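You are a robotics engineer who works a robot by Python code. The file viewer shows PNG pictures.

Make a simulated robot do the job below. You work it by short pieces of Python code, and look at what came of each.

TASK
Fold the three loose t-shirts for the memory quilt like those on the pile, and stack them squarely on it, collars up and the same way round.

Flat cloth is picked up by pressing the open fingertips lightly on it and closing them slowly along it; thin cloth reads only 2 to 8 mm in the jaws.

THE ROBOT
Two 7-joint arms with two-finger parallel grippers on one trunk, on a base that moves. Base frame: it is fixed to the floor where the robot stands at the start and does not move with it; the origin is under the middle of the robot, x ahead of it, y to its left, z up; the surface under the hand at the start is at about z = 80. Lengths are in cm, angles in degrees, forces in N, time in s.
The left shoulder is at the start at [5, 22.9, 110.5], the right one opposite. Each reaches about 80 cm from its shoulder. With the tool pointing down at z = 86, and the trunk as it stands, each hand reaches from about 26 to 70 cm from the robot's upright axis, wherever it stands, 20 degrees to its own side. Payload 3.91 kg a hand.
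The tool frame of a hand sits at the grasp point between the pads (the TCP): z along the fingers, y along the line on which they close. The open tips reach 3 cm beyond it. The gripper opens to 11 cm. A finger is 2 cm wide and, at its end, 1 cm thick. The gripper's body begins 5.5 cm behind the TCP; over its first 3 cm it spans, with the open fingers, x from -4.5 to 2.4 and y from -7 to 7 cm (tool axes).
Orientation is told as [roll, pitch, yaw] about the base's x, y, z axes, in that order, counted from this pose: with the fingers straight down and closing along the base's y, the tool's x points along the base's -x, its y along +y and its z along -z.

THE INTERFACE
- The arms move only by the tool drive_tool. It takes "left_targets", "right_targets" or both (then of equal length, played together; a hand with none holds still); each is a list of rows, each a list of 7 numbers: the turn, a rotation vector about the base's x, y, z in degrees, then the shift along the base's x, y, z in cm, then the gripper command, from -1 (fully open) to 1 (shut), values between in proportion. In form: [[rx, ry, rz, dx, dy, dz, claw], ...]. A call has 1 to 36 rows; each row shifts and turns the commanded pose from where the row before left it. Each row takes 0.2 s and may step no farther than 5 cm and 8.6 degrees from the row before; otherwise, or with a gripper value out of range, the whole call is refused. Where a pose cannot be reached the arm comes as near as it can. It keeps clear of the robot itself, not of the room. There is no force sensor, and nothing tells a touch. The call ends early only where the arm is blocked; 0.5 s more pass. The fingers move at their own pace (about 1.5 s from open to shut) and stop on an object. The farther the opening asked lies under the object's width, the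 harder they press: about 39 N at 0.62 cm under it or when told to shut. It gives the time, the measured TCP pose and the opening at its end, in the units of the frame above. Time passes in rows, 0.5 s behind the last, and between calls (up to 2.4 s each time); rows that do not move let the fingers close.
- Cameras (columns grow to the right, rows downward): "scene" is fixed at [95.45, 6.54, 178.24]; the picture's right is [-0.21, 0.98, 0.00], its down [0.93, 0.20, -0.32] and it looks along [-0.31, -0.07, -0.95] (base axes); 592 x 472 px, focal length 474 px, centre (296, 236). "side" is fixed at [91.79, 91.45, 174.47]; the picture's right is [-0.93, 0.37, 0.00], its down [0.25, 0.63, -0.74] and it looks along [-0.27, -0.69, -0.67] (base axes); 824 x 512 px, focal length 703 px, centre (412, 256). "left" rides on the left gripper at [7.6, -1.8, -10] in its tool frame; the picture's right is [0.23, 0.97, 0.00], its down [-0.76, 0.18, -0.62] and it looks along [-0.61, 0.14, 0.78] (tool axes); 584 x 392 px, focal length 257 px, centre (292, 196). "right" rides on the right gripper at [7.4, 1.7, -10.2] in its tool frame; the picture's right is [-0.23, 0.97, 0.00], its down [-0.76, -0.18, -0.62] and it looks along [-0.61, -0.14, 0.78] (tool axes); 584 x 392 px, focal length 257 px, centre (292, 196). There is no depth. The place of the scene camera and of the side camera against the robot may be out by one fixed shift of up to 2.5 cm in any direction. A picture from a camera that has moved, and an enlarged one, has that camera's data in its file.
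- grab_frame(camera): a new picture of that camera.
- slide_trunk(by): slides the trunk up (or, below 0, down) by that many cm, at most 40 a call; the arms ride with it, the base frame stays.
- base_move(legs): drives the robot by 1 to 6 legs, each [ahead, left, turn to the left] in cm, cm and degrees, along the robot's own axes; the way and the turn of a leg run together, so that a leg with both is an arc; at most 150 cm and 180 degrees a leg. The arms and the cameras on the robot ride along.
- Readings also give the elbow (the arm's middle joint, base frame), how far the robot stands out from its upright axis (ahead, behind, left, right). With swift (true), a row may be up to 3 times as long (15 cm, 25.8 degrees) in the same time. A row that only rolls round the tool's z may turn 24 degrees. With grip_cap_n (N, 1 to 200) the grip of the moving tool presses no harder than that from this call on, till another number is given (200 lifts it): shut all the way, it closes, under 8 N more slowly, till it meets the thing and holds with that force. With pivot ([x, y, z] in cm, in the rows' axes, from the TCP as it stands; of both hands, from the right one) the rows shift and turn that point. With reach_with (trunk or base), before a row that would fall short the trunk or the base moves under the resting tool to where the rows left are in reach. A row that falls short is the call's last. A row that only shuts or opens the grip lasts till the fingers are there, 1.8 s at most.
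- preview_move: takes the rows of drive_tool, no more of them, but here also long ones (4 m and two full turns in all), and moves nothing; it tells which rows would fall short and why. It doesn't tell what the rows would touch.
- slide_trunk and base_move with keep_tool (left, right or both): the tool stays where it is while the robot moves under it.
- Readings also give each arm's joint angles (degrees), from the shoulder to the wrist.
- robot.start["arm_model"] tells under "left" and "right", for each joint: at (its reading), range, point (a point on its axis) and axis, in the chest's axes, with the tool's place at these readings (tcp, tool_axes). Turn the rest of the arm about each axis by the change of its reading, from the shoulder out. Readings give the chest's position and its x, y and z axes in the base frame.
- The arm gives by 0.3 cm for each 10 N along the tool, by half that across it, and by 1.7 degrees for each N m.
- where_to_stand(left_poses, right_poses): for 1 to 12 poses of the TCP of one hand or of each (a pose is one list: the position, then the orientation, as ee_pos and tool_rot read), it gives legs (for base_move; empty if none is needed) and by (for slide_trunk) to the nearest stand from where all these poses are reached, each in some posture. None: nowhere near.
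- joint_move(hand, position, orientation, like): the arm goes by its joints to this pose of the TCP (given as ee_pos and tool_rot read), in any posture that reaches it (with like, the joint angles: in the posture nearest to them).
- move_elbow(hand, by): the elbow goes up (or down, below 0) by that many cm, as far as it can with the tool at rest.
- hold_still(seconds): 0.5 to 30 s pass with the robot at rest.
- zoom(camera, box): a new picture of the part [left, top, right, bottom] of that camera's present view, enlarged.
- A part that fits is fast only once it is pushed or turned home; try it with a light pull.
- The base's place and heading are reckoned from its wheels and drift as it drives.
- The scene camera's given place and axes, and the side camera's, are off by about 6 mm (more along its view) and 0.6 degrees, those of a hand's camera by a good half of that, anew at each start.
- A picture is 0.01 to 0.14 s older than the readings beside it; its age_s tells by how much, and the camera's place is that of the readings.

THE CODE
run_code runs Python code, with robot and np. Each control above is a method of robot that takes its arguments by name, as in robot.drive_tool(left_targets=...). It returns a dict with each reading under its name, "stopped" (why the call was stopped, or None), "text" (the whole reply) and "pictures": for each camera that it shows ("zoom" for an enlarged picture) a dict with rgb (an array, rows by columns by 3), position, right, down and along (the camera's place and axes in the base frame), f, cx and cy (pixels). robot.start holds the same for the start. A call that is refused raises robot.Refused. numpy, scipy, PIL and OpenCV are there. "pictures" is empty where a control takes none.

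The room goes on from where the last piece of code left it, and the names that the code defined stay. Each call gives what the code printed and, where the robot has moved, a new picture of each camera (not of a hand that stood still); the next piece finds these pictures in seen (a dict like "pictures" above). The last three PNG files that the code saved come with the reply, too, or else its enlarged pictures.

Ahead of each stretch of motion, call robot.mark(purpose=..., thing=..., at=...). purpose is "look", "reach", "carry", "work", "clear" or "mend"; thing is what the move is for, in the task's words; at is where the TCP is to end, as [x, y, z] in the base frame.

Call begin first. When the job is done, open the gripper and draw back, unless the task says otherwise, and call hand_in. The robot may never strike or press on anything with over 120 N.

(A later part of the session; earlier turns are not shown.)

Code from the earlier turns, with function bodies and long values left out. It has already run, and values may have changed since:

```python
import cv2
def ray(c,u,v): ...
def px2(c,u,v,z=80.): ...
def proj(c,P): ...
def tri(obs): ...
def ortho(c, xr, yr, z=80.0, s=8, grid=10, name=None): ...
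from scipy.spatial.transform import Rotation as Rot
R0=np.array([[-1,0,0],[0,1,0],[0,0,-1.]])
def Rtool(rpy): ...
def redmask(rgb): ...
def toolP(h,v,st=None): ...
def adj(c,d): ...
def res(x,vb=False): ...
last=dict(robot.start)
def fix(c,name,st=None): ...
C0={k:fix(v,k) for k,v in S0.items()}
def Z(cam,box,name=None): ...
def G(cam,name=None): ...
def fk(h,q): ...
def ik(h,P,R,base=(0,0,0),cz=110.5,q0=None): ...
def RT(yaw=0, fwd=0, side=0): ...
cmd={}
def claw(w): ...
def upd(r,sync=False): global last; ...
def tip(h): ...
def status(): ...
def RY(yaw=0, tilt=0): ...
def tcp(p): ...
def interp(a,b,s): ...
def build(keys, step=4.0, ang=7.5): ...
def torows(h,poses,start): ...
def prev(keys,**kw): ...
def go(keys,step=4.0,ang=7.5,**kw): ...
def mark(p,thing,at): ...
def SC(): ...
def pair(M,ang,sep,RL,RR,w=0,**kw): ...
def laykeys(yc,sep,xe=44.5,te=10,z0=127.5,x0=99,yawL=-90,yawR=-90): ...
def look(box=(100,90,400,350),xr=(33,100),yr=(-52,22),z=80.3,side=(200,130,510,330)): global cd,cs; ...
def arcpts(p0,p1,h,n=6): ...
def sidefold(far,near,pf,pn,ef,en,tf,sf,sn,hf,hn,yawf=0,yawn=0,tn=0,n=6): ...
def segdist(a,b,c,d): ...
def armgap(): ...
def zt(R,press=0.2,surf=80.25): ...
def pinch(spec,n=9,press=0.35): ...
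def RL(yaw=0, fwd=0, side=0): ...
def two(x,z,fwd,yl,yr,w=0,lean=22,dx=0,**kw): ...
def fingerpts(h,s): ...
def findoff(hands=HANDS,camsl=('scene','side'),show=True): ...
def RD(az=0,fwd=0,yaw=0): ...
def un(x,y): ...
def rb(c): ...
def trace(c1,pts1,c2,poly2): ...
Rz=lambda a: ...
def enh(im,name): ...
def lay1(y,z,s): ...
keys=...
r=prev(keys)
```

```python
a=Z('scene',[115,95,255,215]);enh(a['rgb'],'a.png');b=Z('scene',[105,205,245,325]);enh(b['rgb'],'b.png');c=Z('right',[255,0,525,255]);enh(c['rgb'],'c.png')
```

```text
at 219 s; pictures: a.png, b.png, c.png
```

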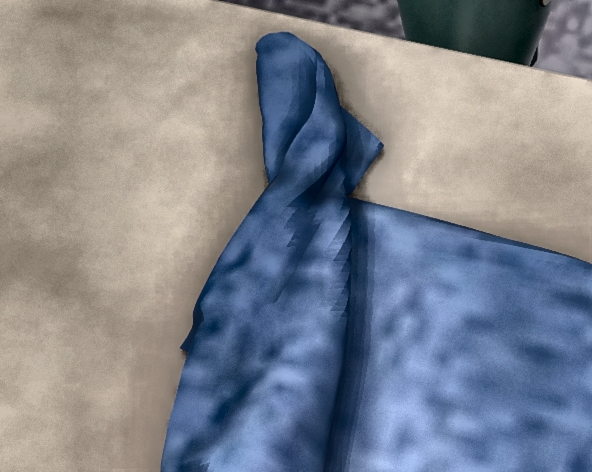

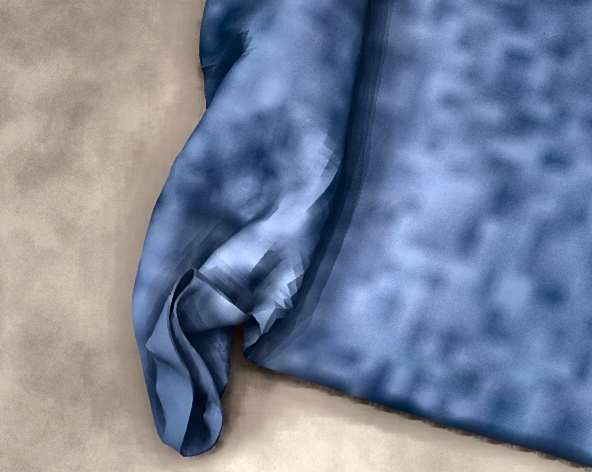

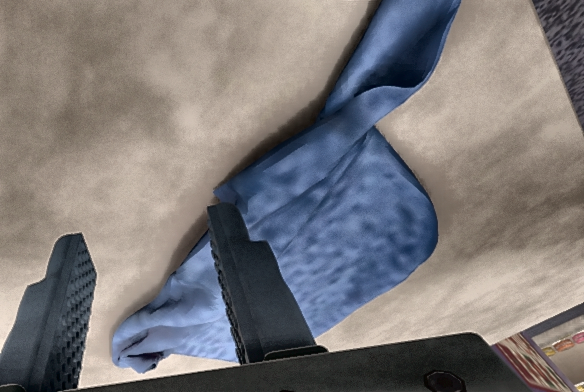

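```python
def rpy(R): return [float(x) for x in Rot.from_matrix(R@R0.T).as_euler('xyz',degrees=True)]
def jm(h,P,R,like=None):
    kw={} if like is None else {'like':[float(x) for x in like]}
    r=robot.joint_move(hand=h,position=[float(x) for x in tcp((np.array(P,float),R))],orientation=rpy(R),**kw)
    o='left' if h=='right' else 'right';keep=cmd[o];upd(r,True);cmd[o]=keep;return r
mark('reach','blue t-shirt far shoulder',[78,-31,86])
jm('right',(68,-41,92),RY(25,25),like=[75,45,-80,100,-115,75,-140]);status()
OFF=findoff(hands=('left',));print(OFF)
c=Z('right',[230,0,584,230]);enh(c['rgb'],'c.png')
```

```text
left tip [61.86  7.94 97.04] cmd [62.  8. 97.] rot [16.7, -18.8, -63.1] w 4.48 q [71.3, 66.8, -62.8, 124.3, 75.3, -81.6, -5.6] elbow [34.84, 34.18, 110.73]
right tip [ 68.06 -40.98  92.05] cmd [ 68.06 -40.98  92.05] rot [0.1, -25.0, 25.4] w 4.48 q [75.9, 62.4, -76.8, 110.9, -105.9, 70.0, -155.6] elbow [38.19, -66.14, 110.55]
t 225.8 base [17.16, -16.42, 0.5] chest [16.92, -16.79, 114.13]
[-2.7   0.15  0.  ]
at 226 s; pictures: scene, right, side, off.png, c.png
```

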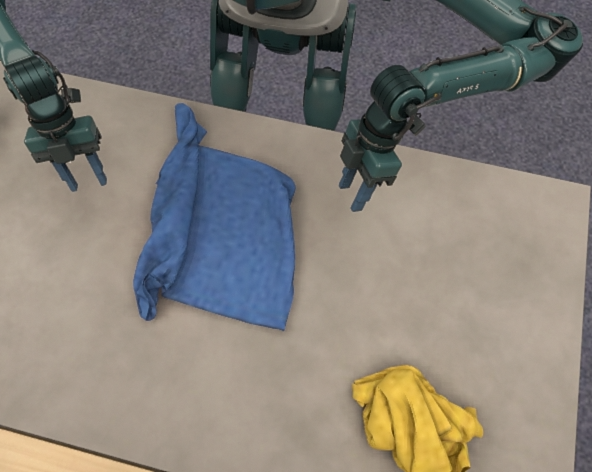

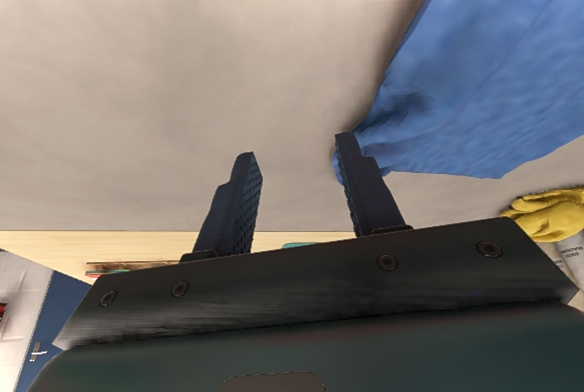

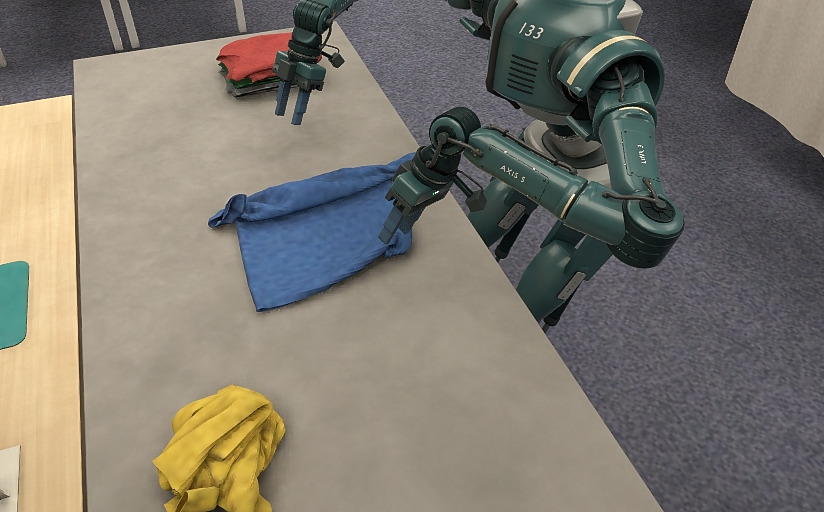

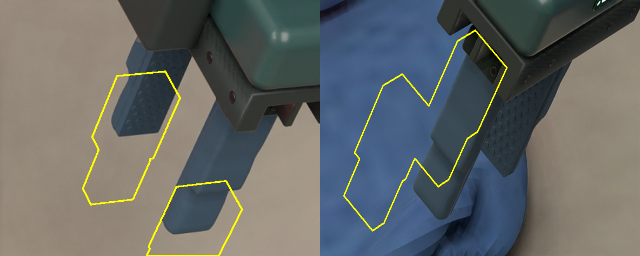

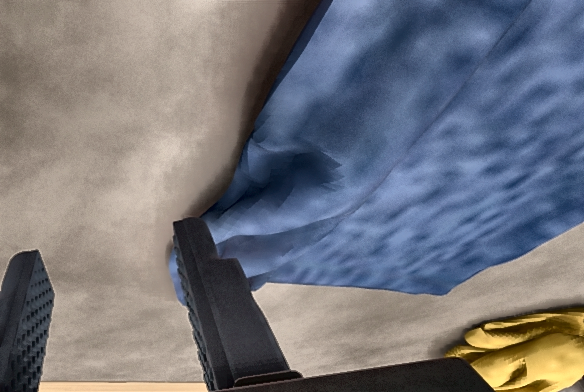

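```python
OFF=np.array([0.9,0,0.]);OFF=findoff(camsl=('scene',));print(OFF)
mark('reach','blue t-shirt near shoulder',[53,-31,86])
keys=[{'left':((56,-14,92),RY(-30,10),4),'right':((75,-44,91),RY(20,28),4.5)},{'left':((53,-30.5,86),RY(0,0),4),'right':((79,-42,89),RY(15,30),4.5)}]
r=prev(keys)
if 'every row' in r['text']: go(keys);status();print(armgap());c=Z('left',[130,0,460,220]);enh(c['rgb'],'c.png')
```

```text
[ 0.6 -0.5  0. ]
11 rows: every row is in reach
left tip [ 53.01 -30.51  85.95] cmd [ 53.  -30.5  86. ] rot [0.4, 0.2, 0.0] w 3.97 q [69.3, -10.2, -80.7, 81.6, 67.9, -99.6, 87.9] elbow [50.2, -0.97, 103.94]
right tip [ 78.95 -42.1   88.8 ] cmd [ 79. -42.  89.] rot [0.1, -30.3, 14.4] w 4.48 q [72.5, 49.1, -75.7, 87.6, -114.1, 62.7, -153.9] elbow [43.11, -61.66, 108.08]
t 228.5 base [17.16, -16.42, 0.5] chest [16.99, -16.72, 114.33]
20.2
at 228 s; pictures: scene, right, left, side, off.png, c.png
```

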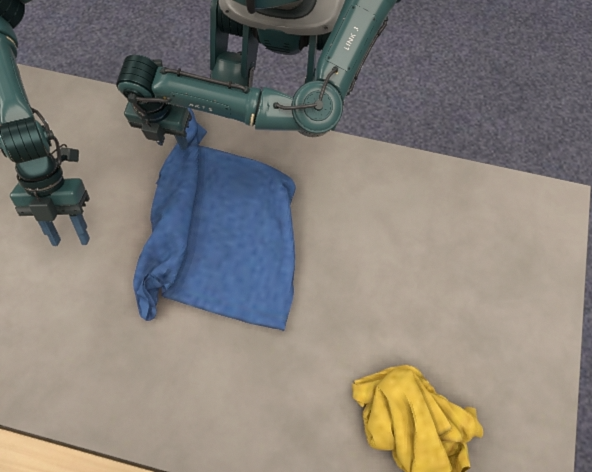

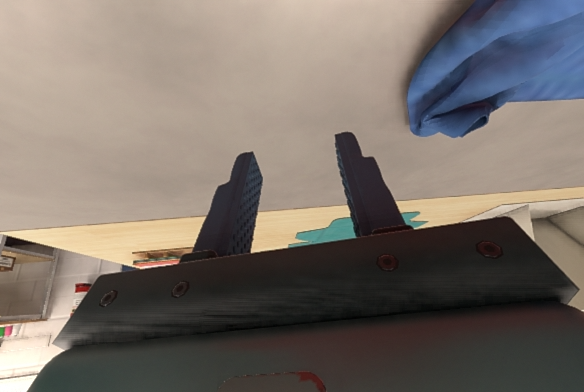

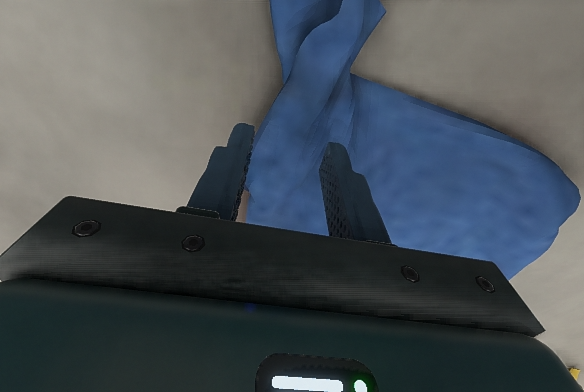

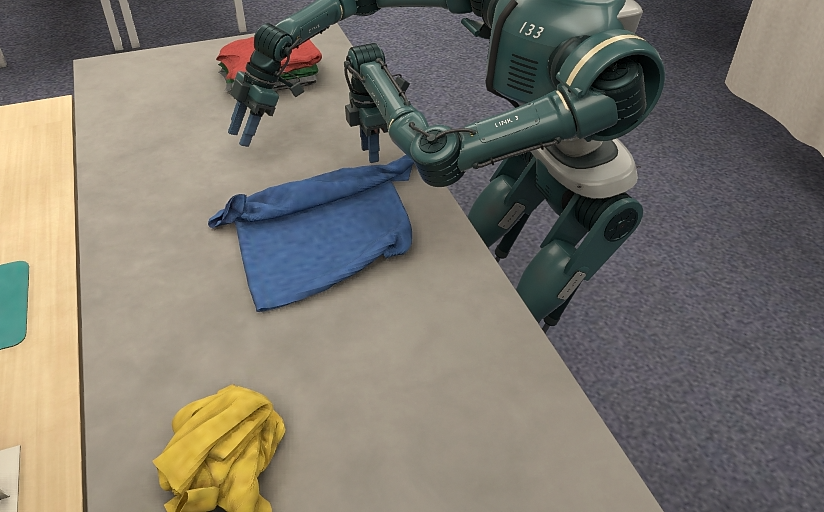

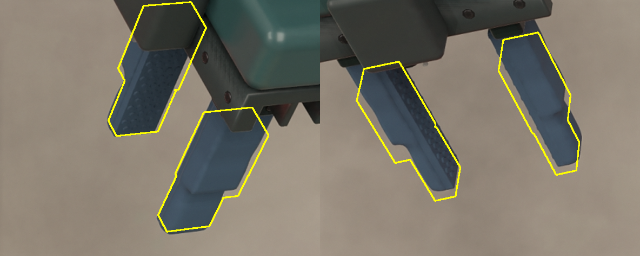

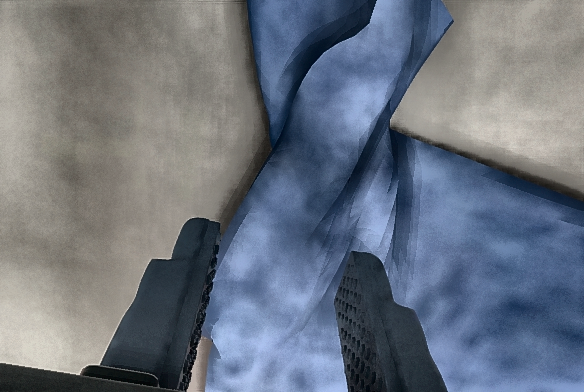

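```python
trace(c,[(272,148),(250,185),(228,222),(300,75)],rb(a),[(318,55),(316,105),(290,145),(270,182),(245,218),(222,255),(200,300),(190,335)])
print(tri([(c,220,358),(rb(a),182,348)]))
for uv in[(272,148),(250,185),(228,222)]:print(px2(c,*uv,80.5).round(1),px2(c,*uv,82).round(1))
```

```text
(272, 148) [ 50.6 -31.2  82.1] [[-0.1, 0.1], [0.2, -0.0]] [267. 187.]
(250, 185) [ 52.  -31.7  82. ] [[0.2, -0.0], [-0.1, -0.0]] [251. 209.]
(228, 222) [ 53.8 -32.3  81.7] [[0.1, 0.0], [0.1, -0.0]] [233. 237.]
(300, 75) [ 48.2 -30.8  82. ] [[-0.1, 0.1], [0.2, -0.1]] [286. 153.]
(array([ 60.81048685, -32.29128877,  82.02324982]), [[-13.1, 3.5], [12.5, -0.1]])
[ 51.  -31.2  80.5] [ 50.6 -31.2  82. ]
[ 52.5 -31.7  80.5] [ 52.  -31.7  82. ]
[ 54.3 -32.4  80.5] [ 53.6 -32.3  82. ]
at 228 s; pictures: none, as the robot has not moved
```

```python
P=np.array([51.7,-30.9,81.0])
go([{'left':(P+[0,0,2.5],RY(-12,0),4),'n':1},{'left':(P,None,4),'n':2},{'left':(P+[0,0.8,0.05],None,0),'n':6},{'left':(None,None,0)}]);print(last['left_gripper_width'])
if last['left_gripper_width']>0.1:
    mark('work','blue t-shirt (draw out the collar)',[54,-35,103])
    keys=[{'left':(P+[0,0,7],RY(-12,0),0),'right':((80,-48,90),RY(20,30),4.5)},{'left':((54,-34,100),RT(-12,10,-20),0),'right':((80,-52,90),RY(30,30),4.5)}]
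    r=prev(keys)
    if 'every row' in r['text']: go(keys,step=3);status();print(armgap())
```

```text
0.33
6 rows: right hand would fall short: row 3, 4, 5, 6 (row 3: joint 7 at its end (1 is at the shoulder); short by 0.9 cm and 2.0 degrees; another posture of the arm reaches the last pose; with reach_with the robot looks for a place from which the rows are in reach)
at 231 s; pictures: scene, left, side
```

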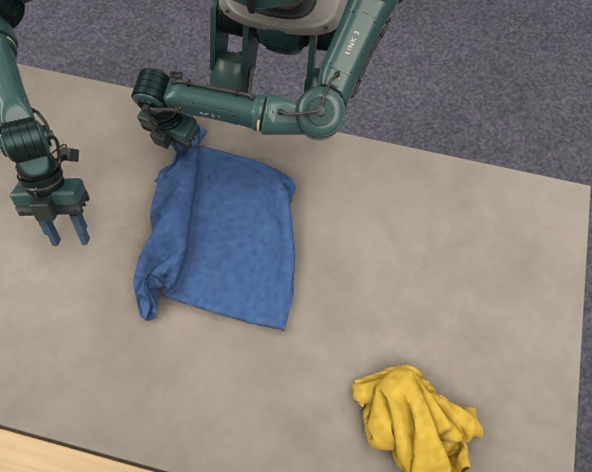

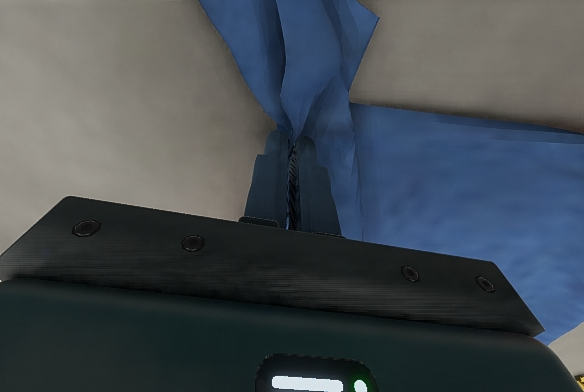

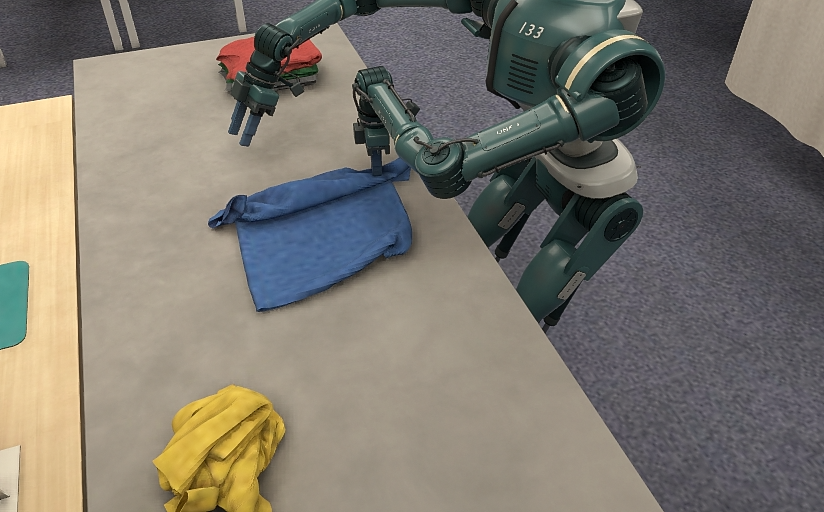

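```python
keys=[{'left':(P+[0,0,7],RY(-12,0),0)},{'left':((52,-33,101),RT(-12,8,-22),0)}]
r=prev(keys)
if 'every row' in r['text']: go(keys,step=3);status();print(armgap());a=Z('scene',[100,130,280,340],'a.png');b=Z('side',[190,70,430,290],'b.png')
```

```text
6 rows: every row is in reach
left tip [ 52.18 -33.1  100.98] cmd [ 52. -33. 101.] rot [-20.4, -11.8, -8.6] w 0.33 q [80.1, -3.5, -68.9, 100.7, 71.9, -92.5, 87.2] elbow [52.34, 2.42, 109.73]
right tip [ 78.94 -42.09  88.85] cmd [ 79. -42.  89.] rot [0.1, -30.3, 14.5] w 4.48 q [72.5, 49.2, -75.7, 87.7, -114.1, 62.8, -153.8] elbow [43.07, -61.54, 108.08]
t 233.1 base [17.16, -16.42, 0.5] chest [17.0, -16.71, 114.35]
20.1
at 233 s; pictures: scene, left, side, a.png, b.png
```

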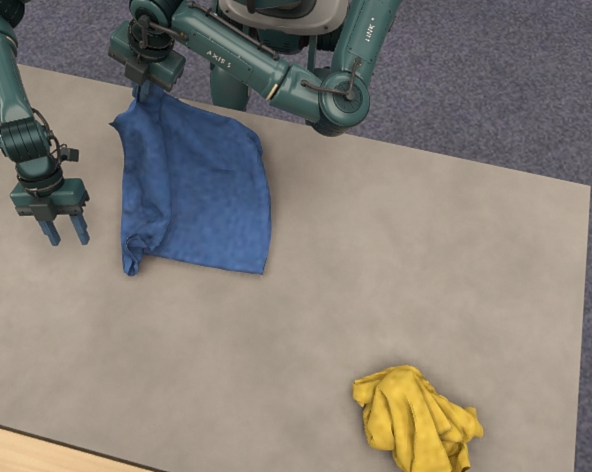

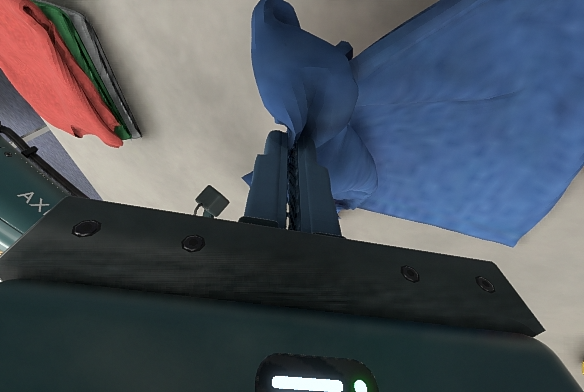

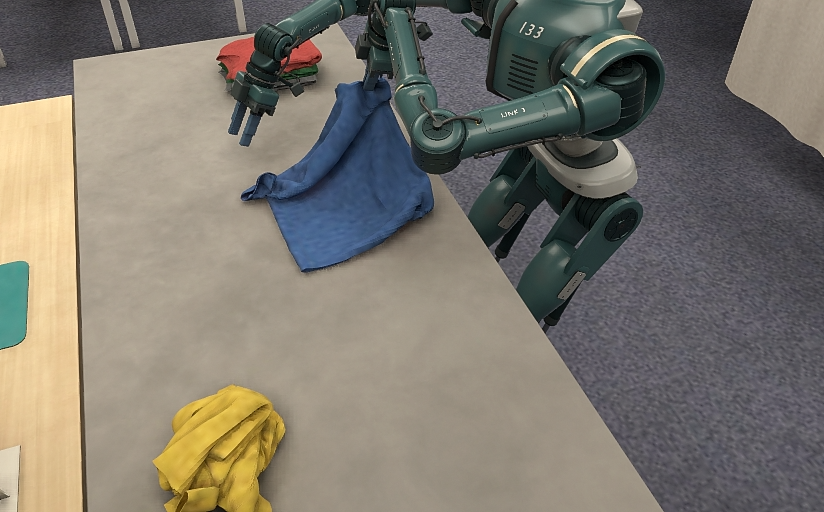

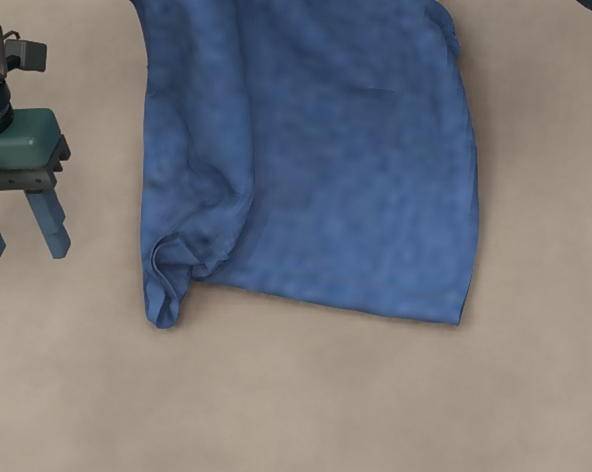

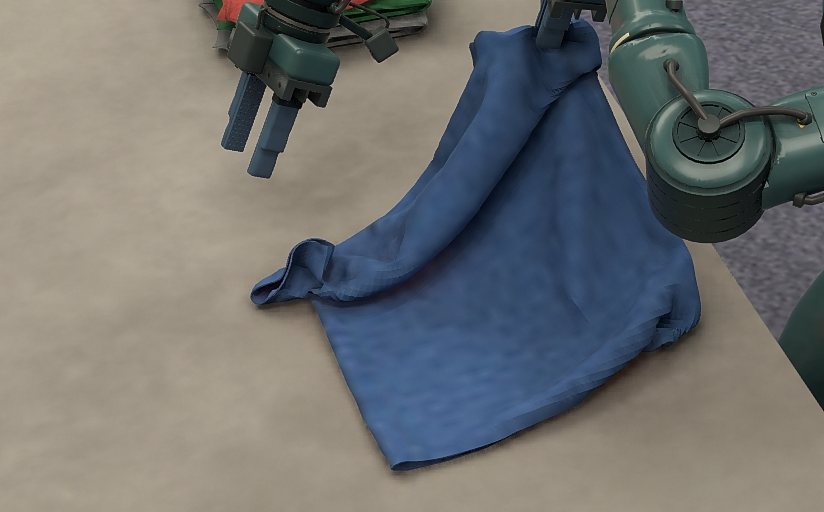

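```python
mark('reach','blue t-shirt far shoulder',[68,-14,106])
keys=[{'left':((60,-20,115),RT(-45,30,-15),0),'right':((72,-45,96),RD(35,45,-60),5)},
      {'left':((74,-4,134),RT(-90,58,-5),0),'right':((62,-36,106),RD(80,88,-90),5)}]
r=prev(keys)
if 'every row' in r['text']:
    go(keys,step=3.5);upd(robot.hold_still(seconds=1.5));status()
    c=Z('right',[60,0,520,260]);enh(cv2.resize(np.ascontiguousarray(np.rot90(c['rgb'],1)),(588,876),interpolation=cv2.INTER_CUBIC),'c.png')
```

```text
15 rows: every row is in reach
left tip [ 74.05  -4.   134.02] cmd [ 74.  -4. 134.] rot [57.8, -5.2, -89.8] w 0.31 q [119.8, 29.0, -70.7, 87.2, 67.2, -90.9, -32.5] elbow [45.49, 19.66, 128.64]
right tip [ 61.98 -36.05 105.92] cmd [ 62. -36. 106.] rot [87.8, 0.3, -10.2] w 4.96 q [30.9, 69.2, -31.9, 103.3, -22.9, 56.3, -172.7] elbow [29.95, -67.98, 104.91]
t 238.5 base [17.16, -16.42, 0.5] chest [16.97, -16.75, 114.35]
at 239 s; pictures: scene, right, left, side, c.png
```

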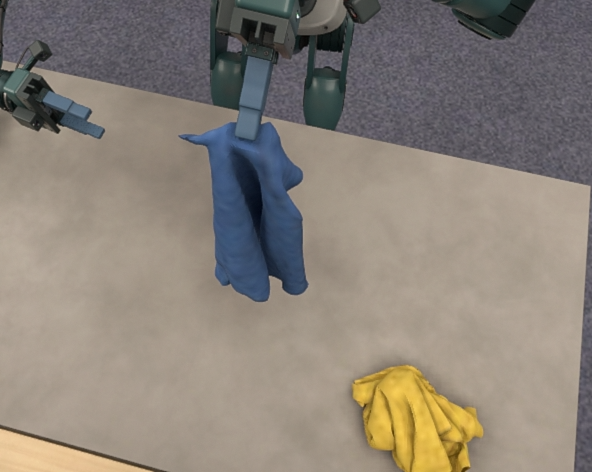

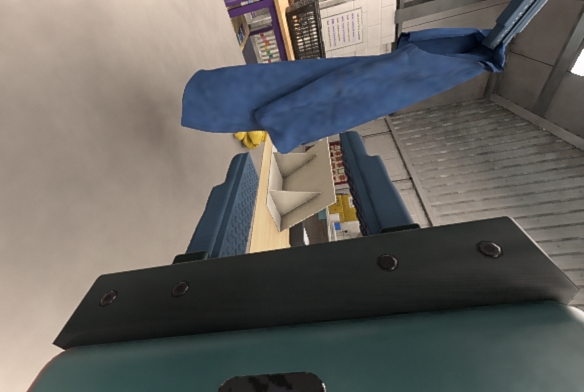

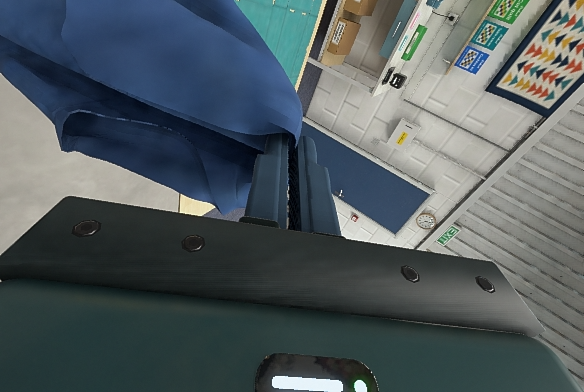

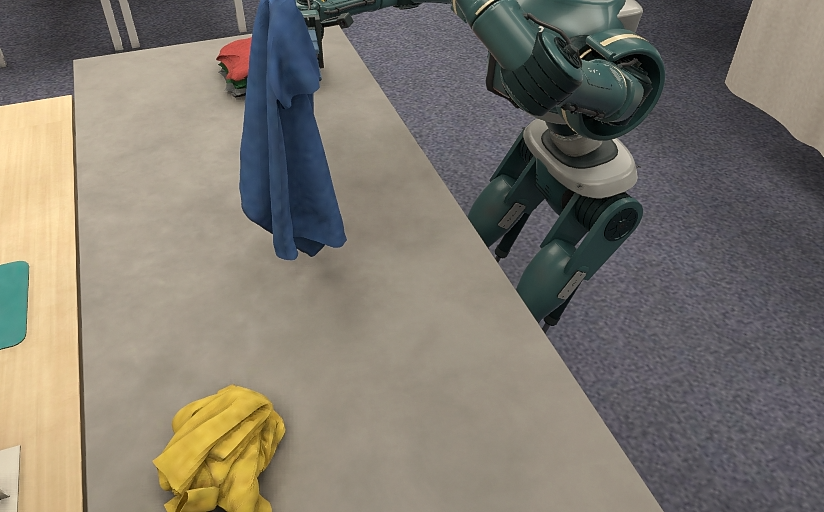

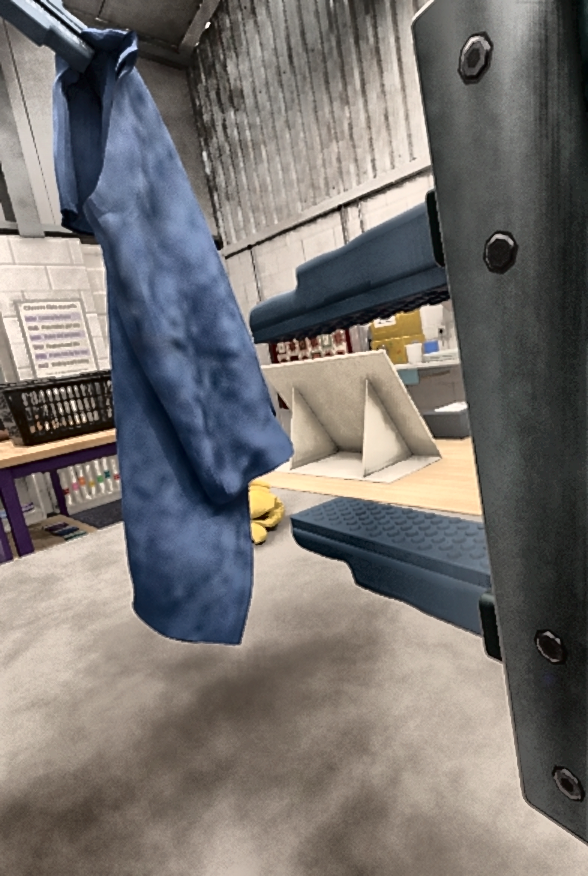

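```python
c1=Z('right',[240,10,480,170]);enh(cv2.resize(np.ascontiguousarray(np.rot90(c1['rgb'],1)),(588,876),interpolation=cv2.INTER_CUBIC),'a.png')
keys=[{'right':((57,-26,110),RD(50,90,-135),5)},{'right':((57,-15,115),RD(18,92,-180),5)}]
r=prev(keys)
if 'every row' in r['text']:
    go(keys);status();c2=Z('right',[150,0,450,220]);enh(c2['rgb'],'c.png')
```

```text
16 rows: right hand would fall short: row 8, 9, 10, 11, 12, 13, 14, 15, 16 (row 8: joint 4 at its end (1 is at the shoulder); short by 1.0 cm and 3.0 degrees; the last pose is in reach with the trunk moved by -5.0 cm; with reach_with the robot looks for a place from which the rows are in reach)
at 241 s; pictures: scene, side, a.png
```

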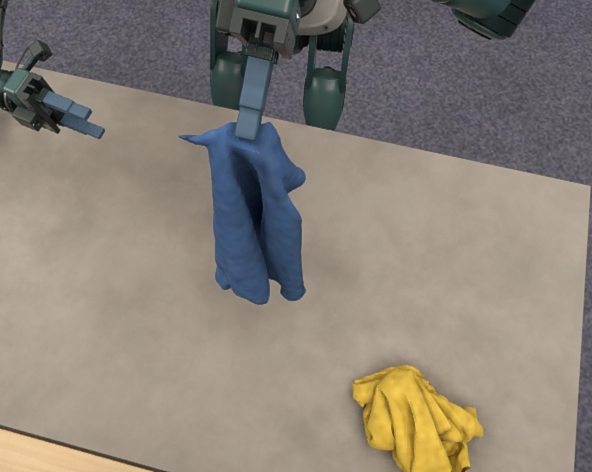

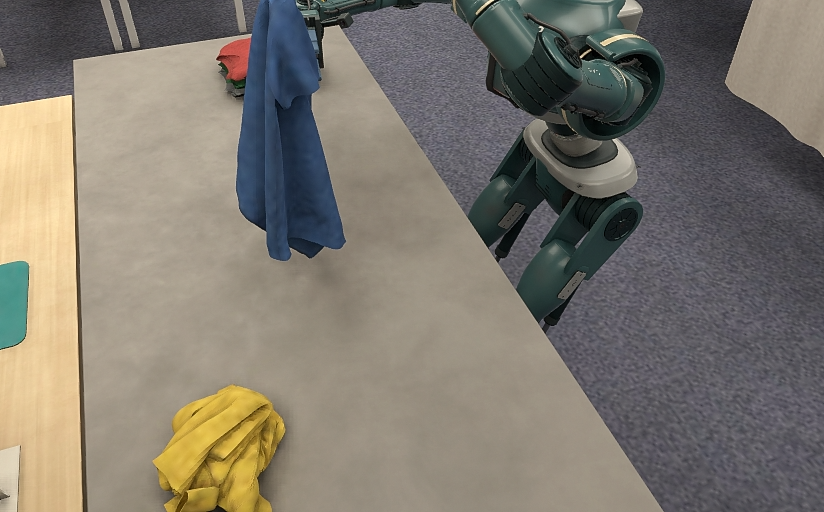

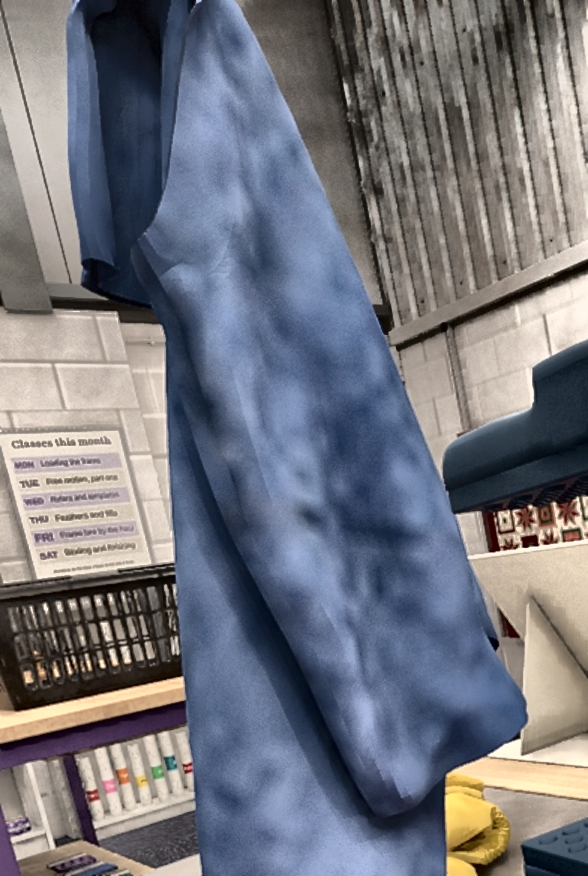

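```python
keys=[{'left':((81,-1,135),Rz(25)@cmd['left'][1],0),'right':((63,-24,113),RD(48,92,-180),5)}]
r=prev(keys)
if 'every row' in r['text']:
    go(keys);upd(robot.hold_still(seconds=1.5));status();c2=Z('right',[150,0,450,220]);enh(c2['rgb'],'c.png');a=Z('scene',[170,150,370,400],'a.png')
```

```text
13 rows: every row is in reach
left tip [ 81.03  -0.96 135.04] cmd [ 81.  -1. 135.] rot [58.3, -4.7, -65.3] w 0.31 q [122.9, 14.0, -80.7, 60.5, 56.0, -94.7, -26.2] elbow [47.26, 11.93, 131.17]
right tip [ 62.92 -23.92 112.89] cmd [ 63. -24. 113.] rot [-174.3, 88.3, 53.8] w 4.96 q [62.3, 66.5, -64.7, 136.7, 7.8, -20.4, -106.9] elbow [35.22, -67.17, 108.5]
t 247.8 base [17.16, -16.42, 0.5] chest [16.97, -16.75, 114.36]
at 248 s; pictures: scene, right, left, side, c.png, a.png
```

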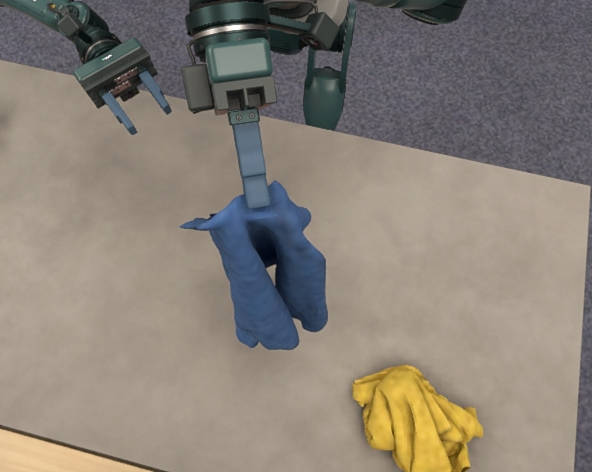

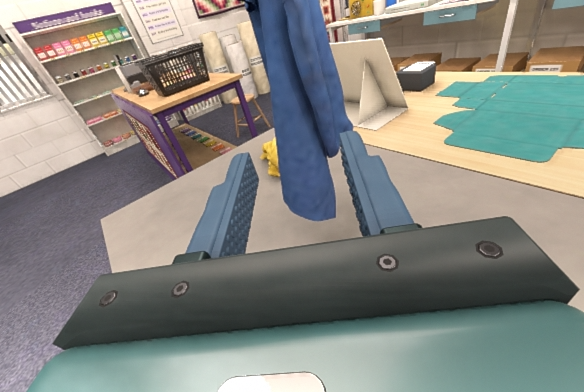

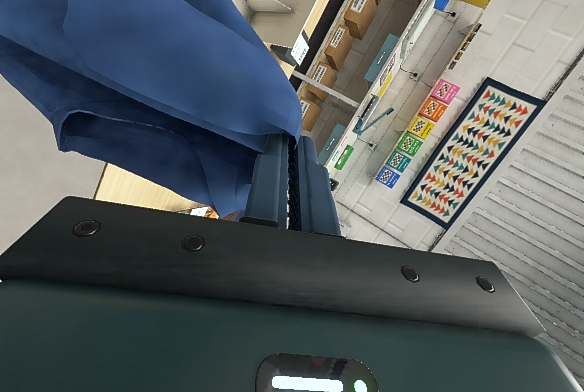

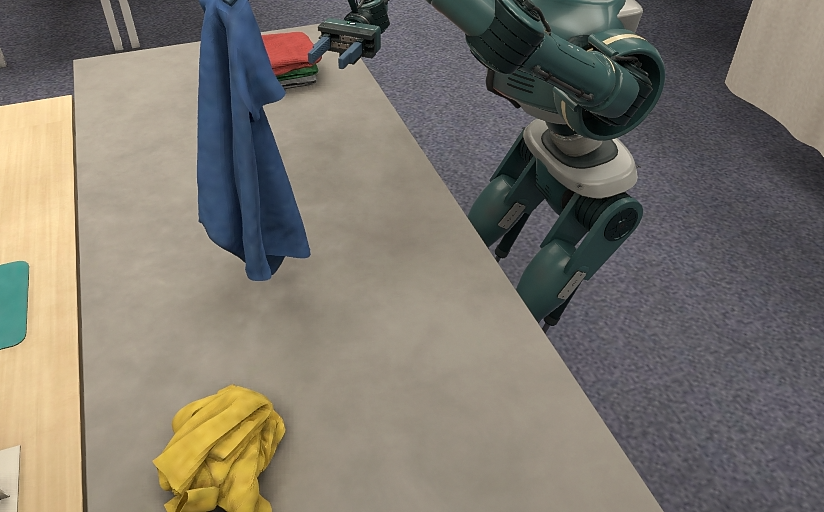

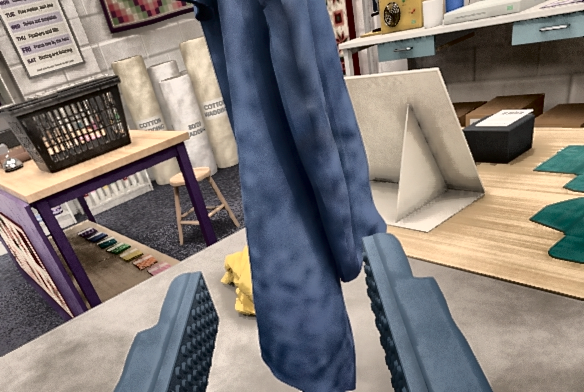

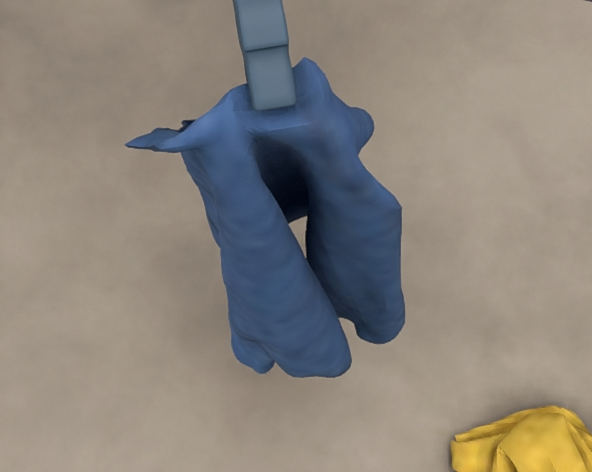

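```python
def moved(c,p0,p1,ang):
    o=dict(c);R=Rz(ang);o['position']=R@(np.array(c['position'])-p0)+p1
    for k in('right','down','along'):o[k]=R@np.array(c[k])
    return o
c1m=moved(c1,np.array([74.05,-4,134.02]),np.array([81.03,-0.96,135.04]),25)
poly=[un(*p) for p in[(138,245),(160,320),(190,430),(220,510),(260,590),(300,670),(340,765),(380,812)]]
trace(c2,[(266,10),(274,60),(288,120),(305,170),(325,225),(342,275)],c1m,poly)
print('far neck tip',tri([(c1m,*un(138,245)),(rb(a),185,124)]))
print('low end',tri([(c1m,*un(385,812)),(c2,348,281)]),tri([(c1m,*un(527,725)),(c2,388,232)]), tri([(c1m,*un(385,812)),(rb(a),258,372)]))
print('hem corner',tri([(c1m,*proj(c1,px2(C0['scene'],0,0))*0+un(0,0)),(c2,355,388)])[0]*0)
for uv in[(270,30),(300,100),(320,130),(345,200)]:
    d=ray(c2,*uv);print(uv,np.degrees(np.arctan2(d[1],d[0])).round(1))
print(c2['position'])
```

```text
(266, 10) [ 78.8  -6.2 119.9] [[-0.0, 0.0], [0.1, 0.1]] [383. 103.]
(274, 60) [ 78.9  -5.9 117.1] [[0.0, -0.2], [-0.1, 0.1]] [333. 117.]
(288, 120) [ 79.2  -5.7 113.2] [[-0.0, -0.0], [0.1, 0.1]] [266. 138.]
(305, 170) [ 80.   -5.7 109.2] [[-0.0, 0.1], [0.2, 0.1]] [204. 167.]
(325, 225) [ 81.1  -5.6 104. ] [[-0.0, 0.2], [0.3, 0.1]] [126. 205.]
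(342, 275) [82.8 -4.8 97.9] [[-0.0, -0.0], [0.1, 0.1]] [ 47. 250.]
far neck tip (array([ 78.48741801,  -8.71457889, 121.34938881]), [[2.1, -6.2], [-0.2, 4.6]])
low end (array([83.09697546, -5.3368325 , 97.47305396]), [[-2.7, -0.8], [0.2, -2.0]]) (array([90.29976813, -4.8606219 , 99.59964603]), [[-5.8, -1.6], [0.7, -4.4]]) (array([87.09326559, -3.01206546, 96.79318752]), [[9.8, 51.9], [13.7, -42.2]])
hem corner [ 0. -0.  0.]
(270, 30) 50.2
(300, 100) 48.4
(320, 130) 46.8
(345, 200) 45.1
[ 55.29217745 -34.38005917 119.89473193]
at 248 s; pictures: none, as the robot has not moved
```

```python
keys=[{'right':((67,-7,111.5),RD(0,90,-180),4)}]
r=prev(keys)
if 'every row' in r['text']:
    go(keys);status();print(armgap());c3=Z('right',[170,0,440,200]);enh(c3['rgb'],'c.png')
```

```text
7 rows: every row is in reach
left tip [ 81.03  -0.98 135.03] cmd [ 81.  -1. 135.] rot [58.3, -4.7, -65.3] w 0.31 q [122.9, 14.0, -80.7, 60.5, 56.0, -94.7, -26.1] elbow [47.26, 11.93, 131.17]
right tip [ 66.87  -6.99 111.58] cmd [ 67.   -7.  111.5] rot [-92.3, 89.5, 87.7] w 3.96 q [65.4, -4.6, -77.2, 106.0, -25.9, -103.7, -110.0] elbow [50.15, -35.09, 101.97]
t 252.3 base [17.16, -16.42, 0.5] chest [16.97, -16.74, 114.36]
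22.2
at 252 s; pictures: scene, right, side, c.png
```

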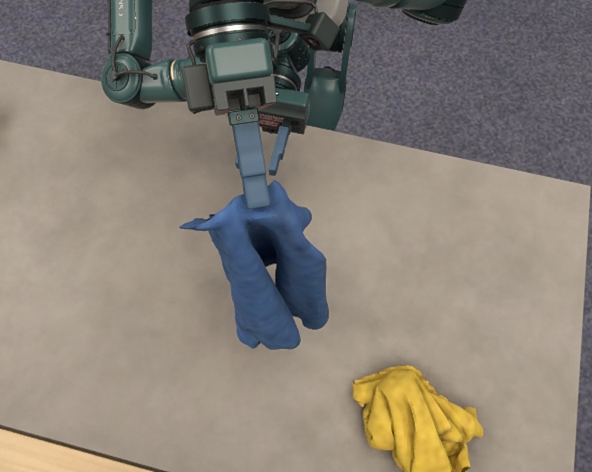

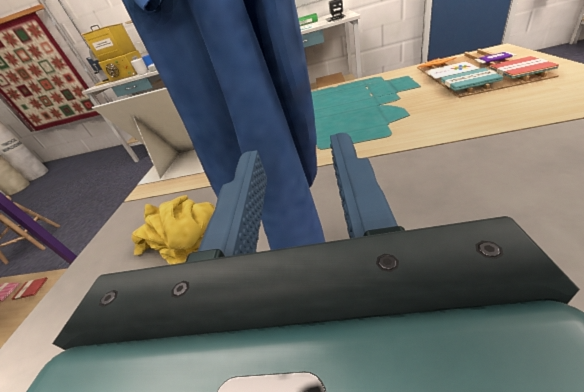

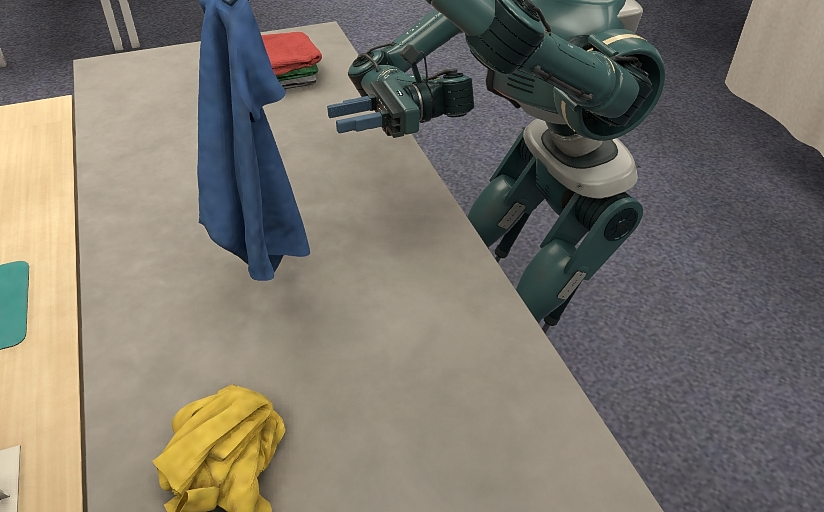

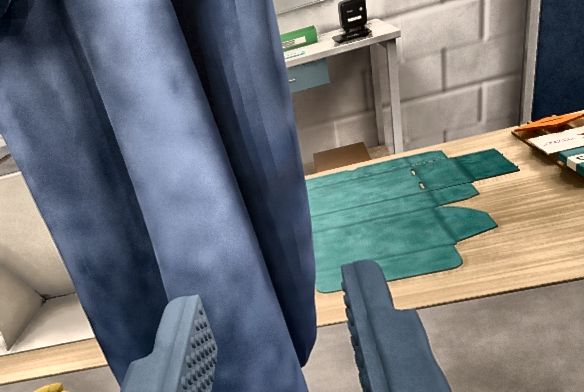

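```python
trace(c3,[(208,30),(222,100),(238,170),(262,240)],c2,[(266,10),(274,60),(288,120),(305,170),(325,225),(342,275)])
def atx(c,uv,x):
    d=ray(c,*uv);p=c['position'];return (p+d*(x-p[0])/d[0]).round(1)
for uv in[(282,50),(295,130),(306,200)]:print('outer',atx(c3,uv,80),atx(c3,uv,83))
for uv in[(183,30),(205,110),(228,175),(255,250)]:print('body',atx(c3,uv,75),atx(c3,uv,78))
trace(c3,[(140,30),(165,130),(190,220)],c2,[(205,30),(225,110),(240,190),(250,270),(262,355)])
```

```text
(208, 30) [ 79.3  -5.5 117.9] [[-0.1, -0.4], [0.0, 0.2]] [272.  46.]
(222, 100) [ 79.4  -5.3 115.3] [[-0.2, -0.7], [0.0, 0.4]] [280.  87.]
(238, 170) [ 79.8  -5.2 112.2] [[0.1, 0.4], [-0.0, -0.3]] [292. 132.]
(262, 240) [ 80.4  -5.4 108.3] [[-0.1, -0.4], [-0.0, 0.2]] [308. 179.]
outer [ 80.   -8.3 116.5] [ 83.   -8.3 116.2]
outer [ 80.   -8.2 113.3] [ 83.   -8.2 112.6]
outer [ 80.   -8.1 110. ] [ 83.   -8.1 108.9]
body [ 75.   -5.1 118.2] [ 78.   -4.7 118.1]
body [ 75.   -5.1 115.8] [ 78.   -4.7 115.3]
body [ 75.   -5.3 113.4] [ 78.   -4.9 112.6]
body [ 75.   -5.6 110.1] [ 78.   -5.2 108.8]
(140, 30) [ 75.5  -3.6 118.6] [[-0.1, -0.2], [0.0, 0.1]] [211.  52.]
(165, 130) [ 75.6  -3.3 115.3] [[0.1, 0.4], [-0.1, -0.2]] [224. 104.]
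(190, 220) [ 75.4  -3.2 111.9] [[-0.3, -1.1], [0.0, 0.6]] [233. 154.]
at 252 s; pictures: none, as the robot has not moved
```

```python
Rg=RD(25,90,-180);n=np.array([np.sin(np.radians(25)),-np.cos(np.radians(25)),0]);T=np.array([81.2,-3.8,112.2])+3.0*n
go([{'right':(T-9*Rg[:,2],Rg,5)},{'right':(T,Rg,5),'step':2}]);status()
c3=Z('right',[170,0,440,220]);enh(c3['rgb'],'c.png')
```

```text
left tip [ 81.04  -0.99 135.02] cmd [ 81.  -1. 135.] rot [58.3, -4.7, -65.3] w 0.31 q [122.9, 13.9, -80.7, 60.5, 56.0, -94.7, -26.1] elbow [47.26, 11.93, 131.17]
right tip [ 82.39  -6.49 112.07] cmd [ 82.47  -6.52 112.2 ] rot [-65.2, 89.5, 140.3] w 4.99 q [71.1, 10.2, -69.8, 87.4, -5.9, -48.2, -110.0] elbow [51.67, -43.18, 105.05]
t 255.1 base [17.16, -16.42, 0.5] chest [16.98, -16.74, 114.35]
at 255 s; pictures: scene, right, side, c.png
```

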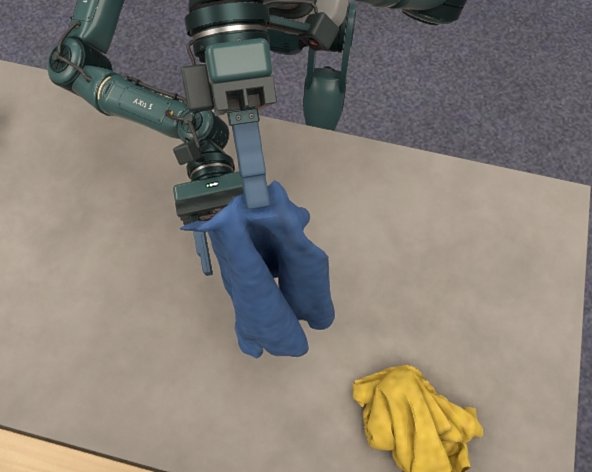

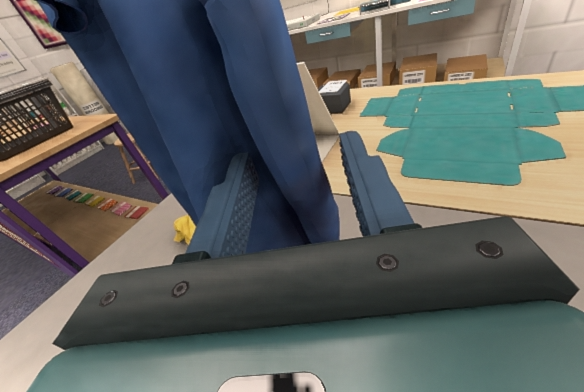

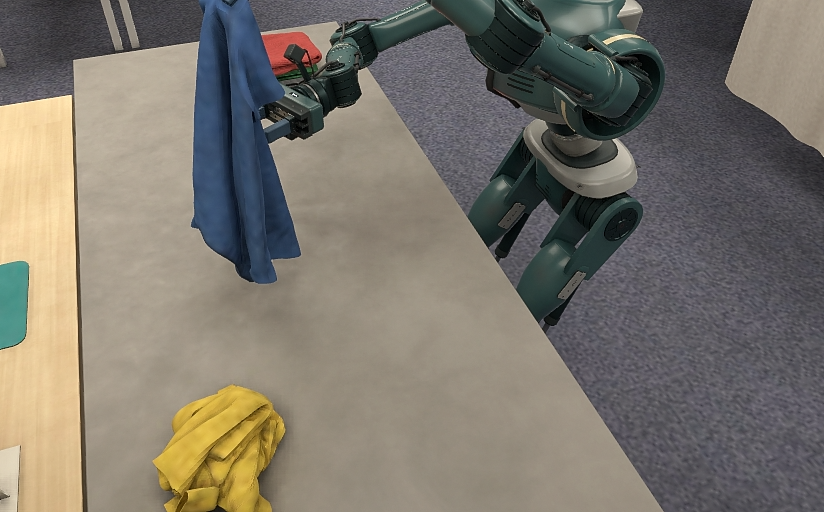

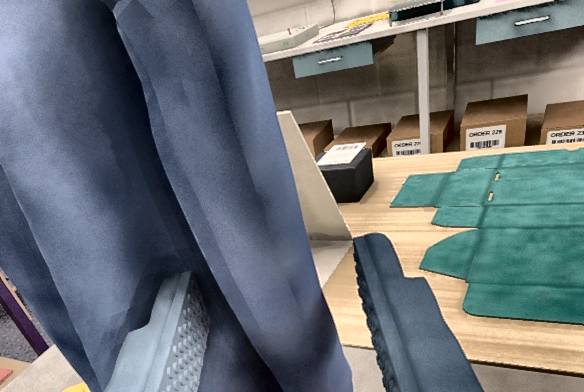

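```python
T2=T+0.8*Rg[:,2]+0.8*n
go([{'right':(T+0.8*Rg[:,2],None,5),'n':1},{'right':(T2,None,0),'n':6},{'right':(None,None,0)}]);print(last['right_gripper_width'])
print(np.linalg.norm(tip('left')-tip('right')))
c3=Z('right',[170,0,440,220]);enh(c3['rgb'],'c.png')
```

```text
0.26
23.731997999714416
at 259 s; pictures: scene, right, side, c.png
```

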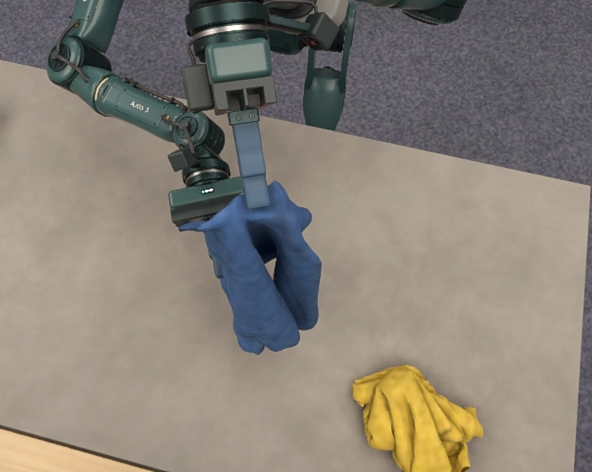

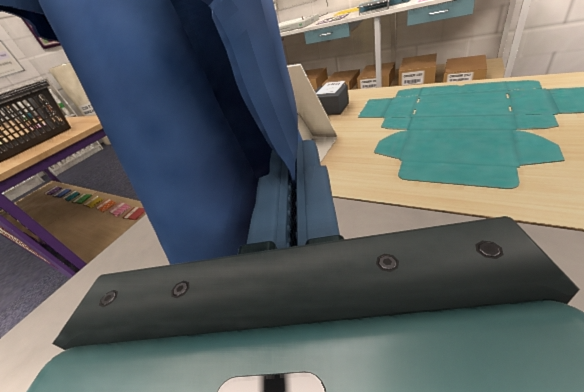

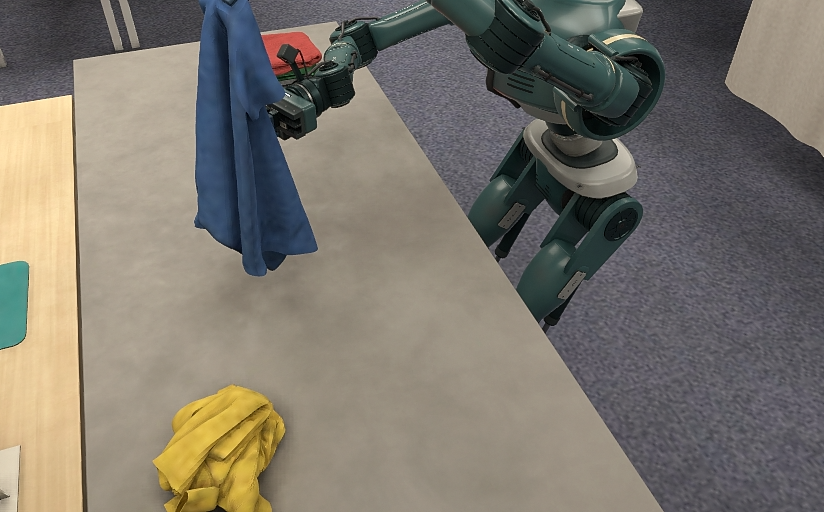

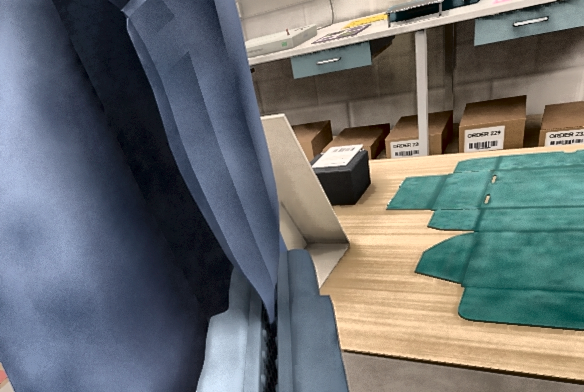

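```python
mark('work','blue t-shirt (hang it by the shoulders)',[86,-15,134])
keys=[{'left':((82,-1.5,135),RD(12,59,-90),0),'right':((83,-18,119),RD(15,80,-140),0)},
      {'left':((83,-2.3,134),RT(-90,60),0),'right':((83,-25.5,127),RD(5,68,-105),0)},
      {'left':((84,-2.3,134),RT(-90,60),0),'right':((84,-27.7,134),RT(-90,60),0)}]
r=prev(keys)
if 'every row' in r['text']: go(keys,step=3.5);status();b=Z('side',[130,0,370,300],'b.png');a=Z('scene',[0,150,330,400],'a.png')
```

```text
14 rows: right hand would fall short: row 11, 12, 13, 14 (row 11: joint 3, 7 at its end (1 is at the shoulder); short by 0.4 cm and 1.0 degrees; another posture of the arm reaches the last pose; with reach_with the robot looks for a place from which the rows are in reach)
at 259 s; pictures: scene, side
```

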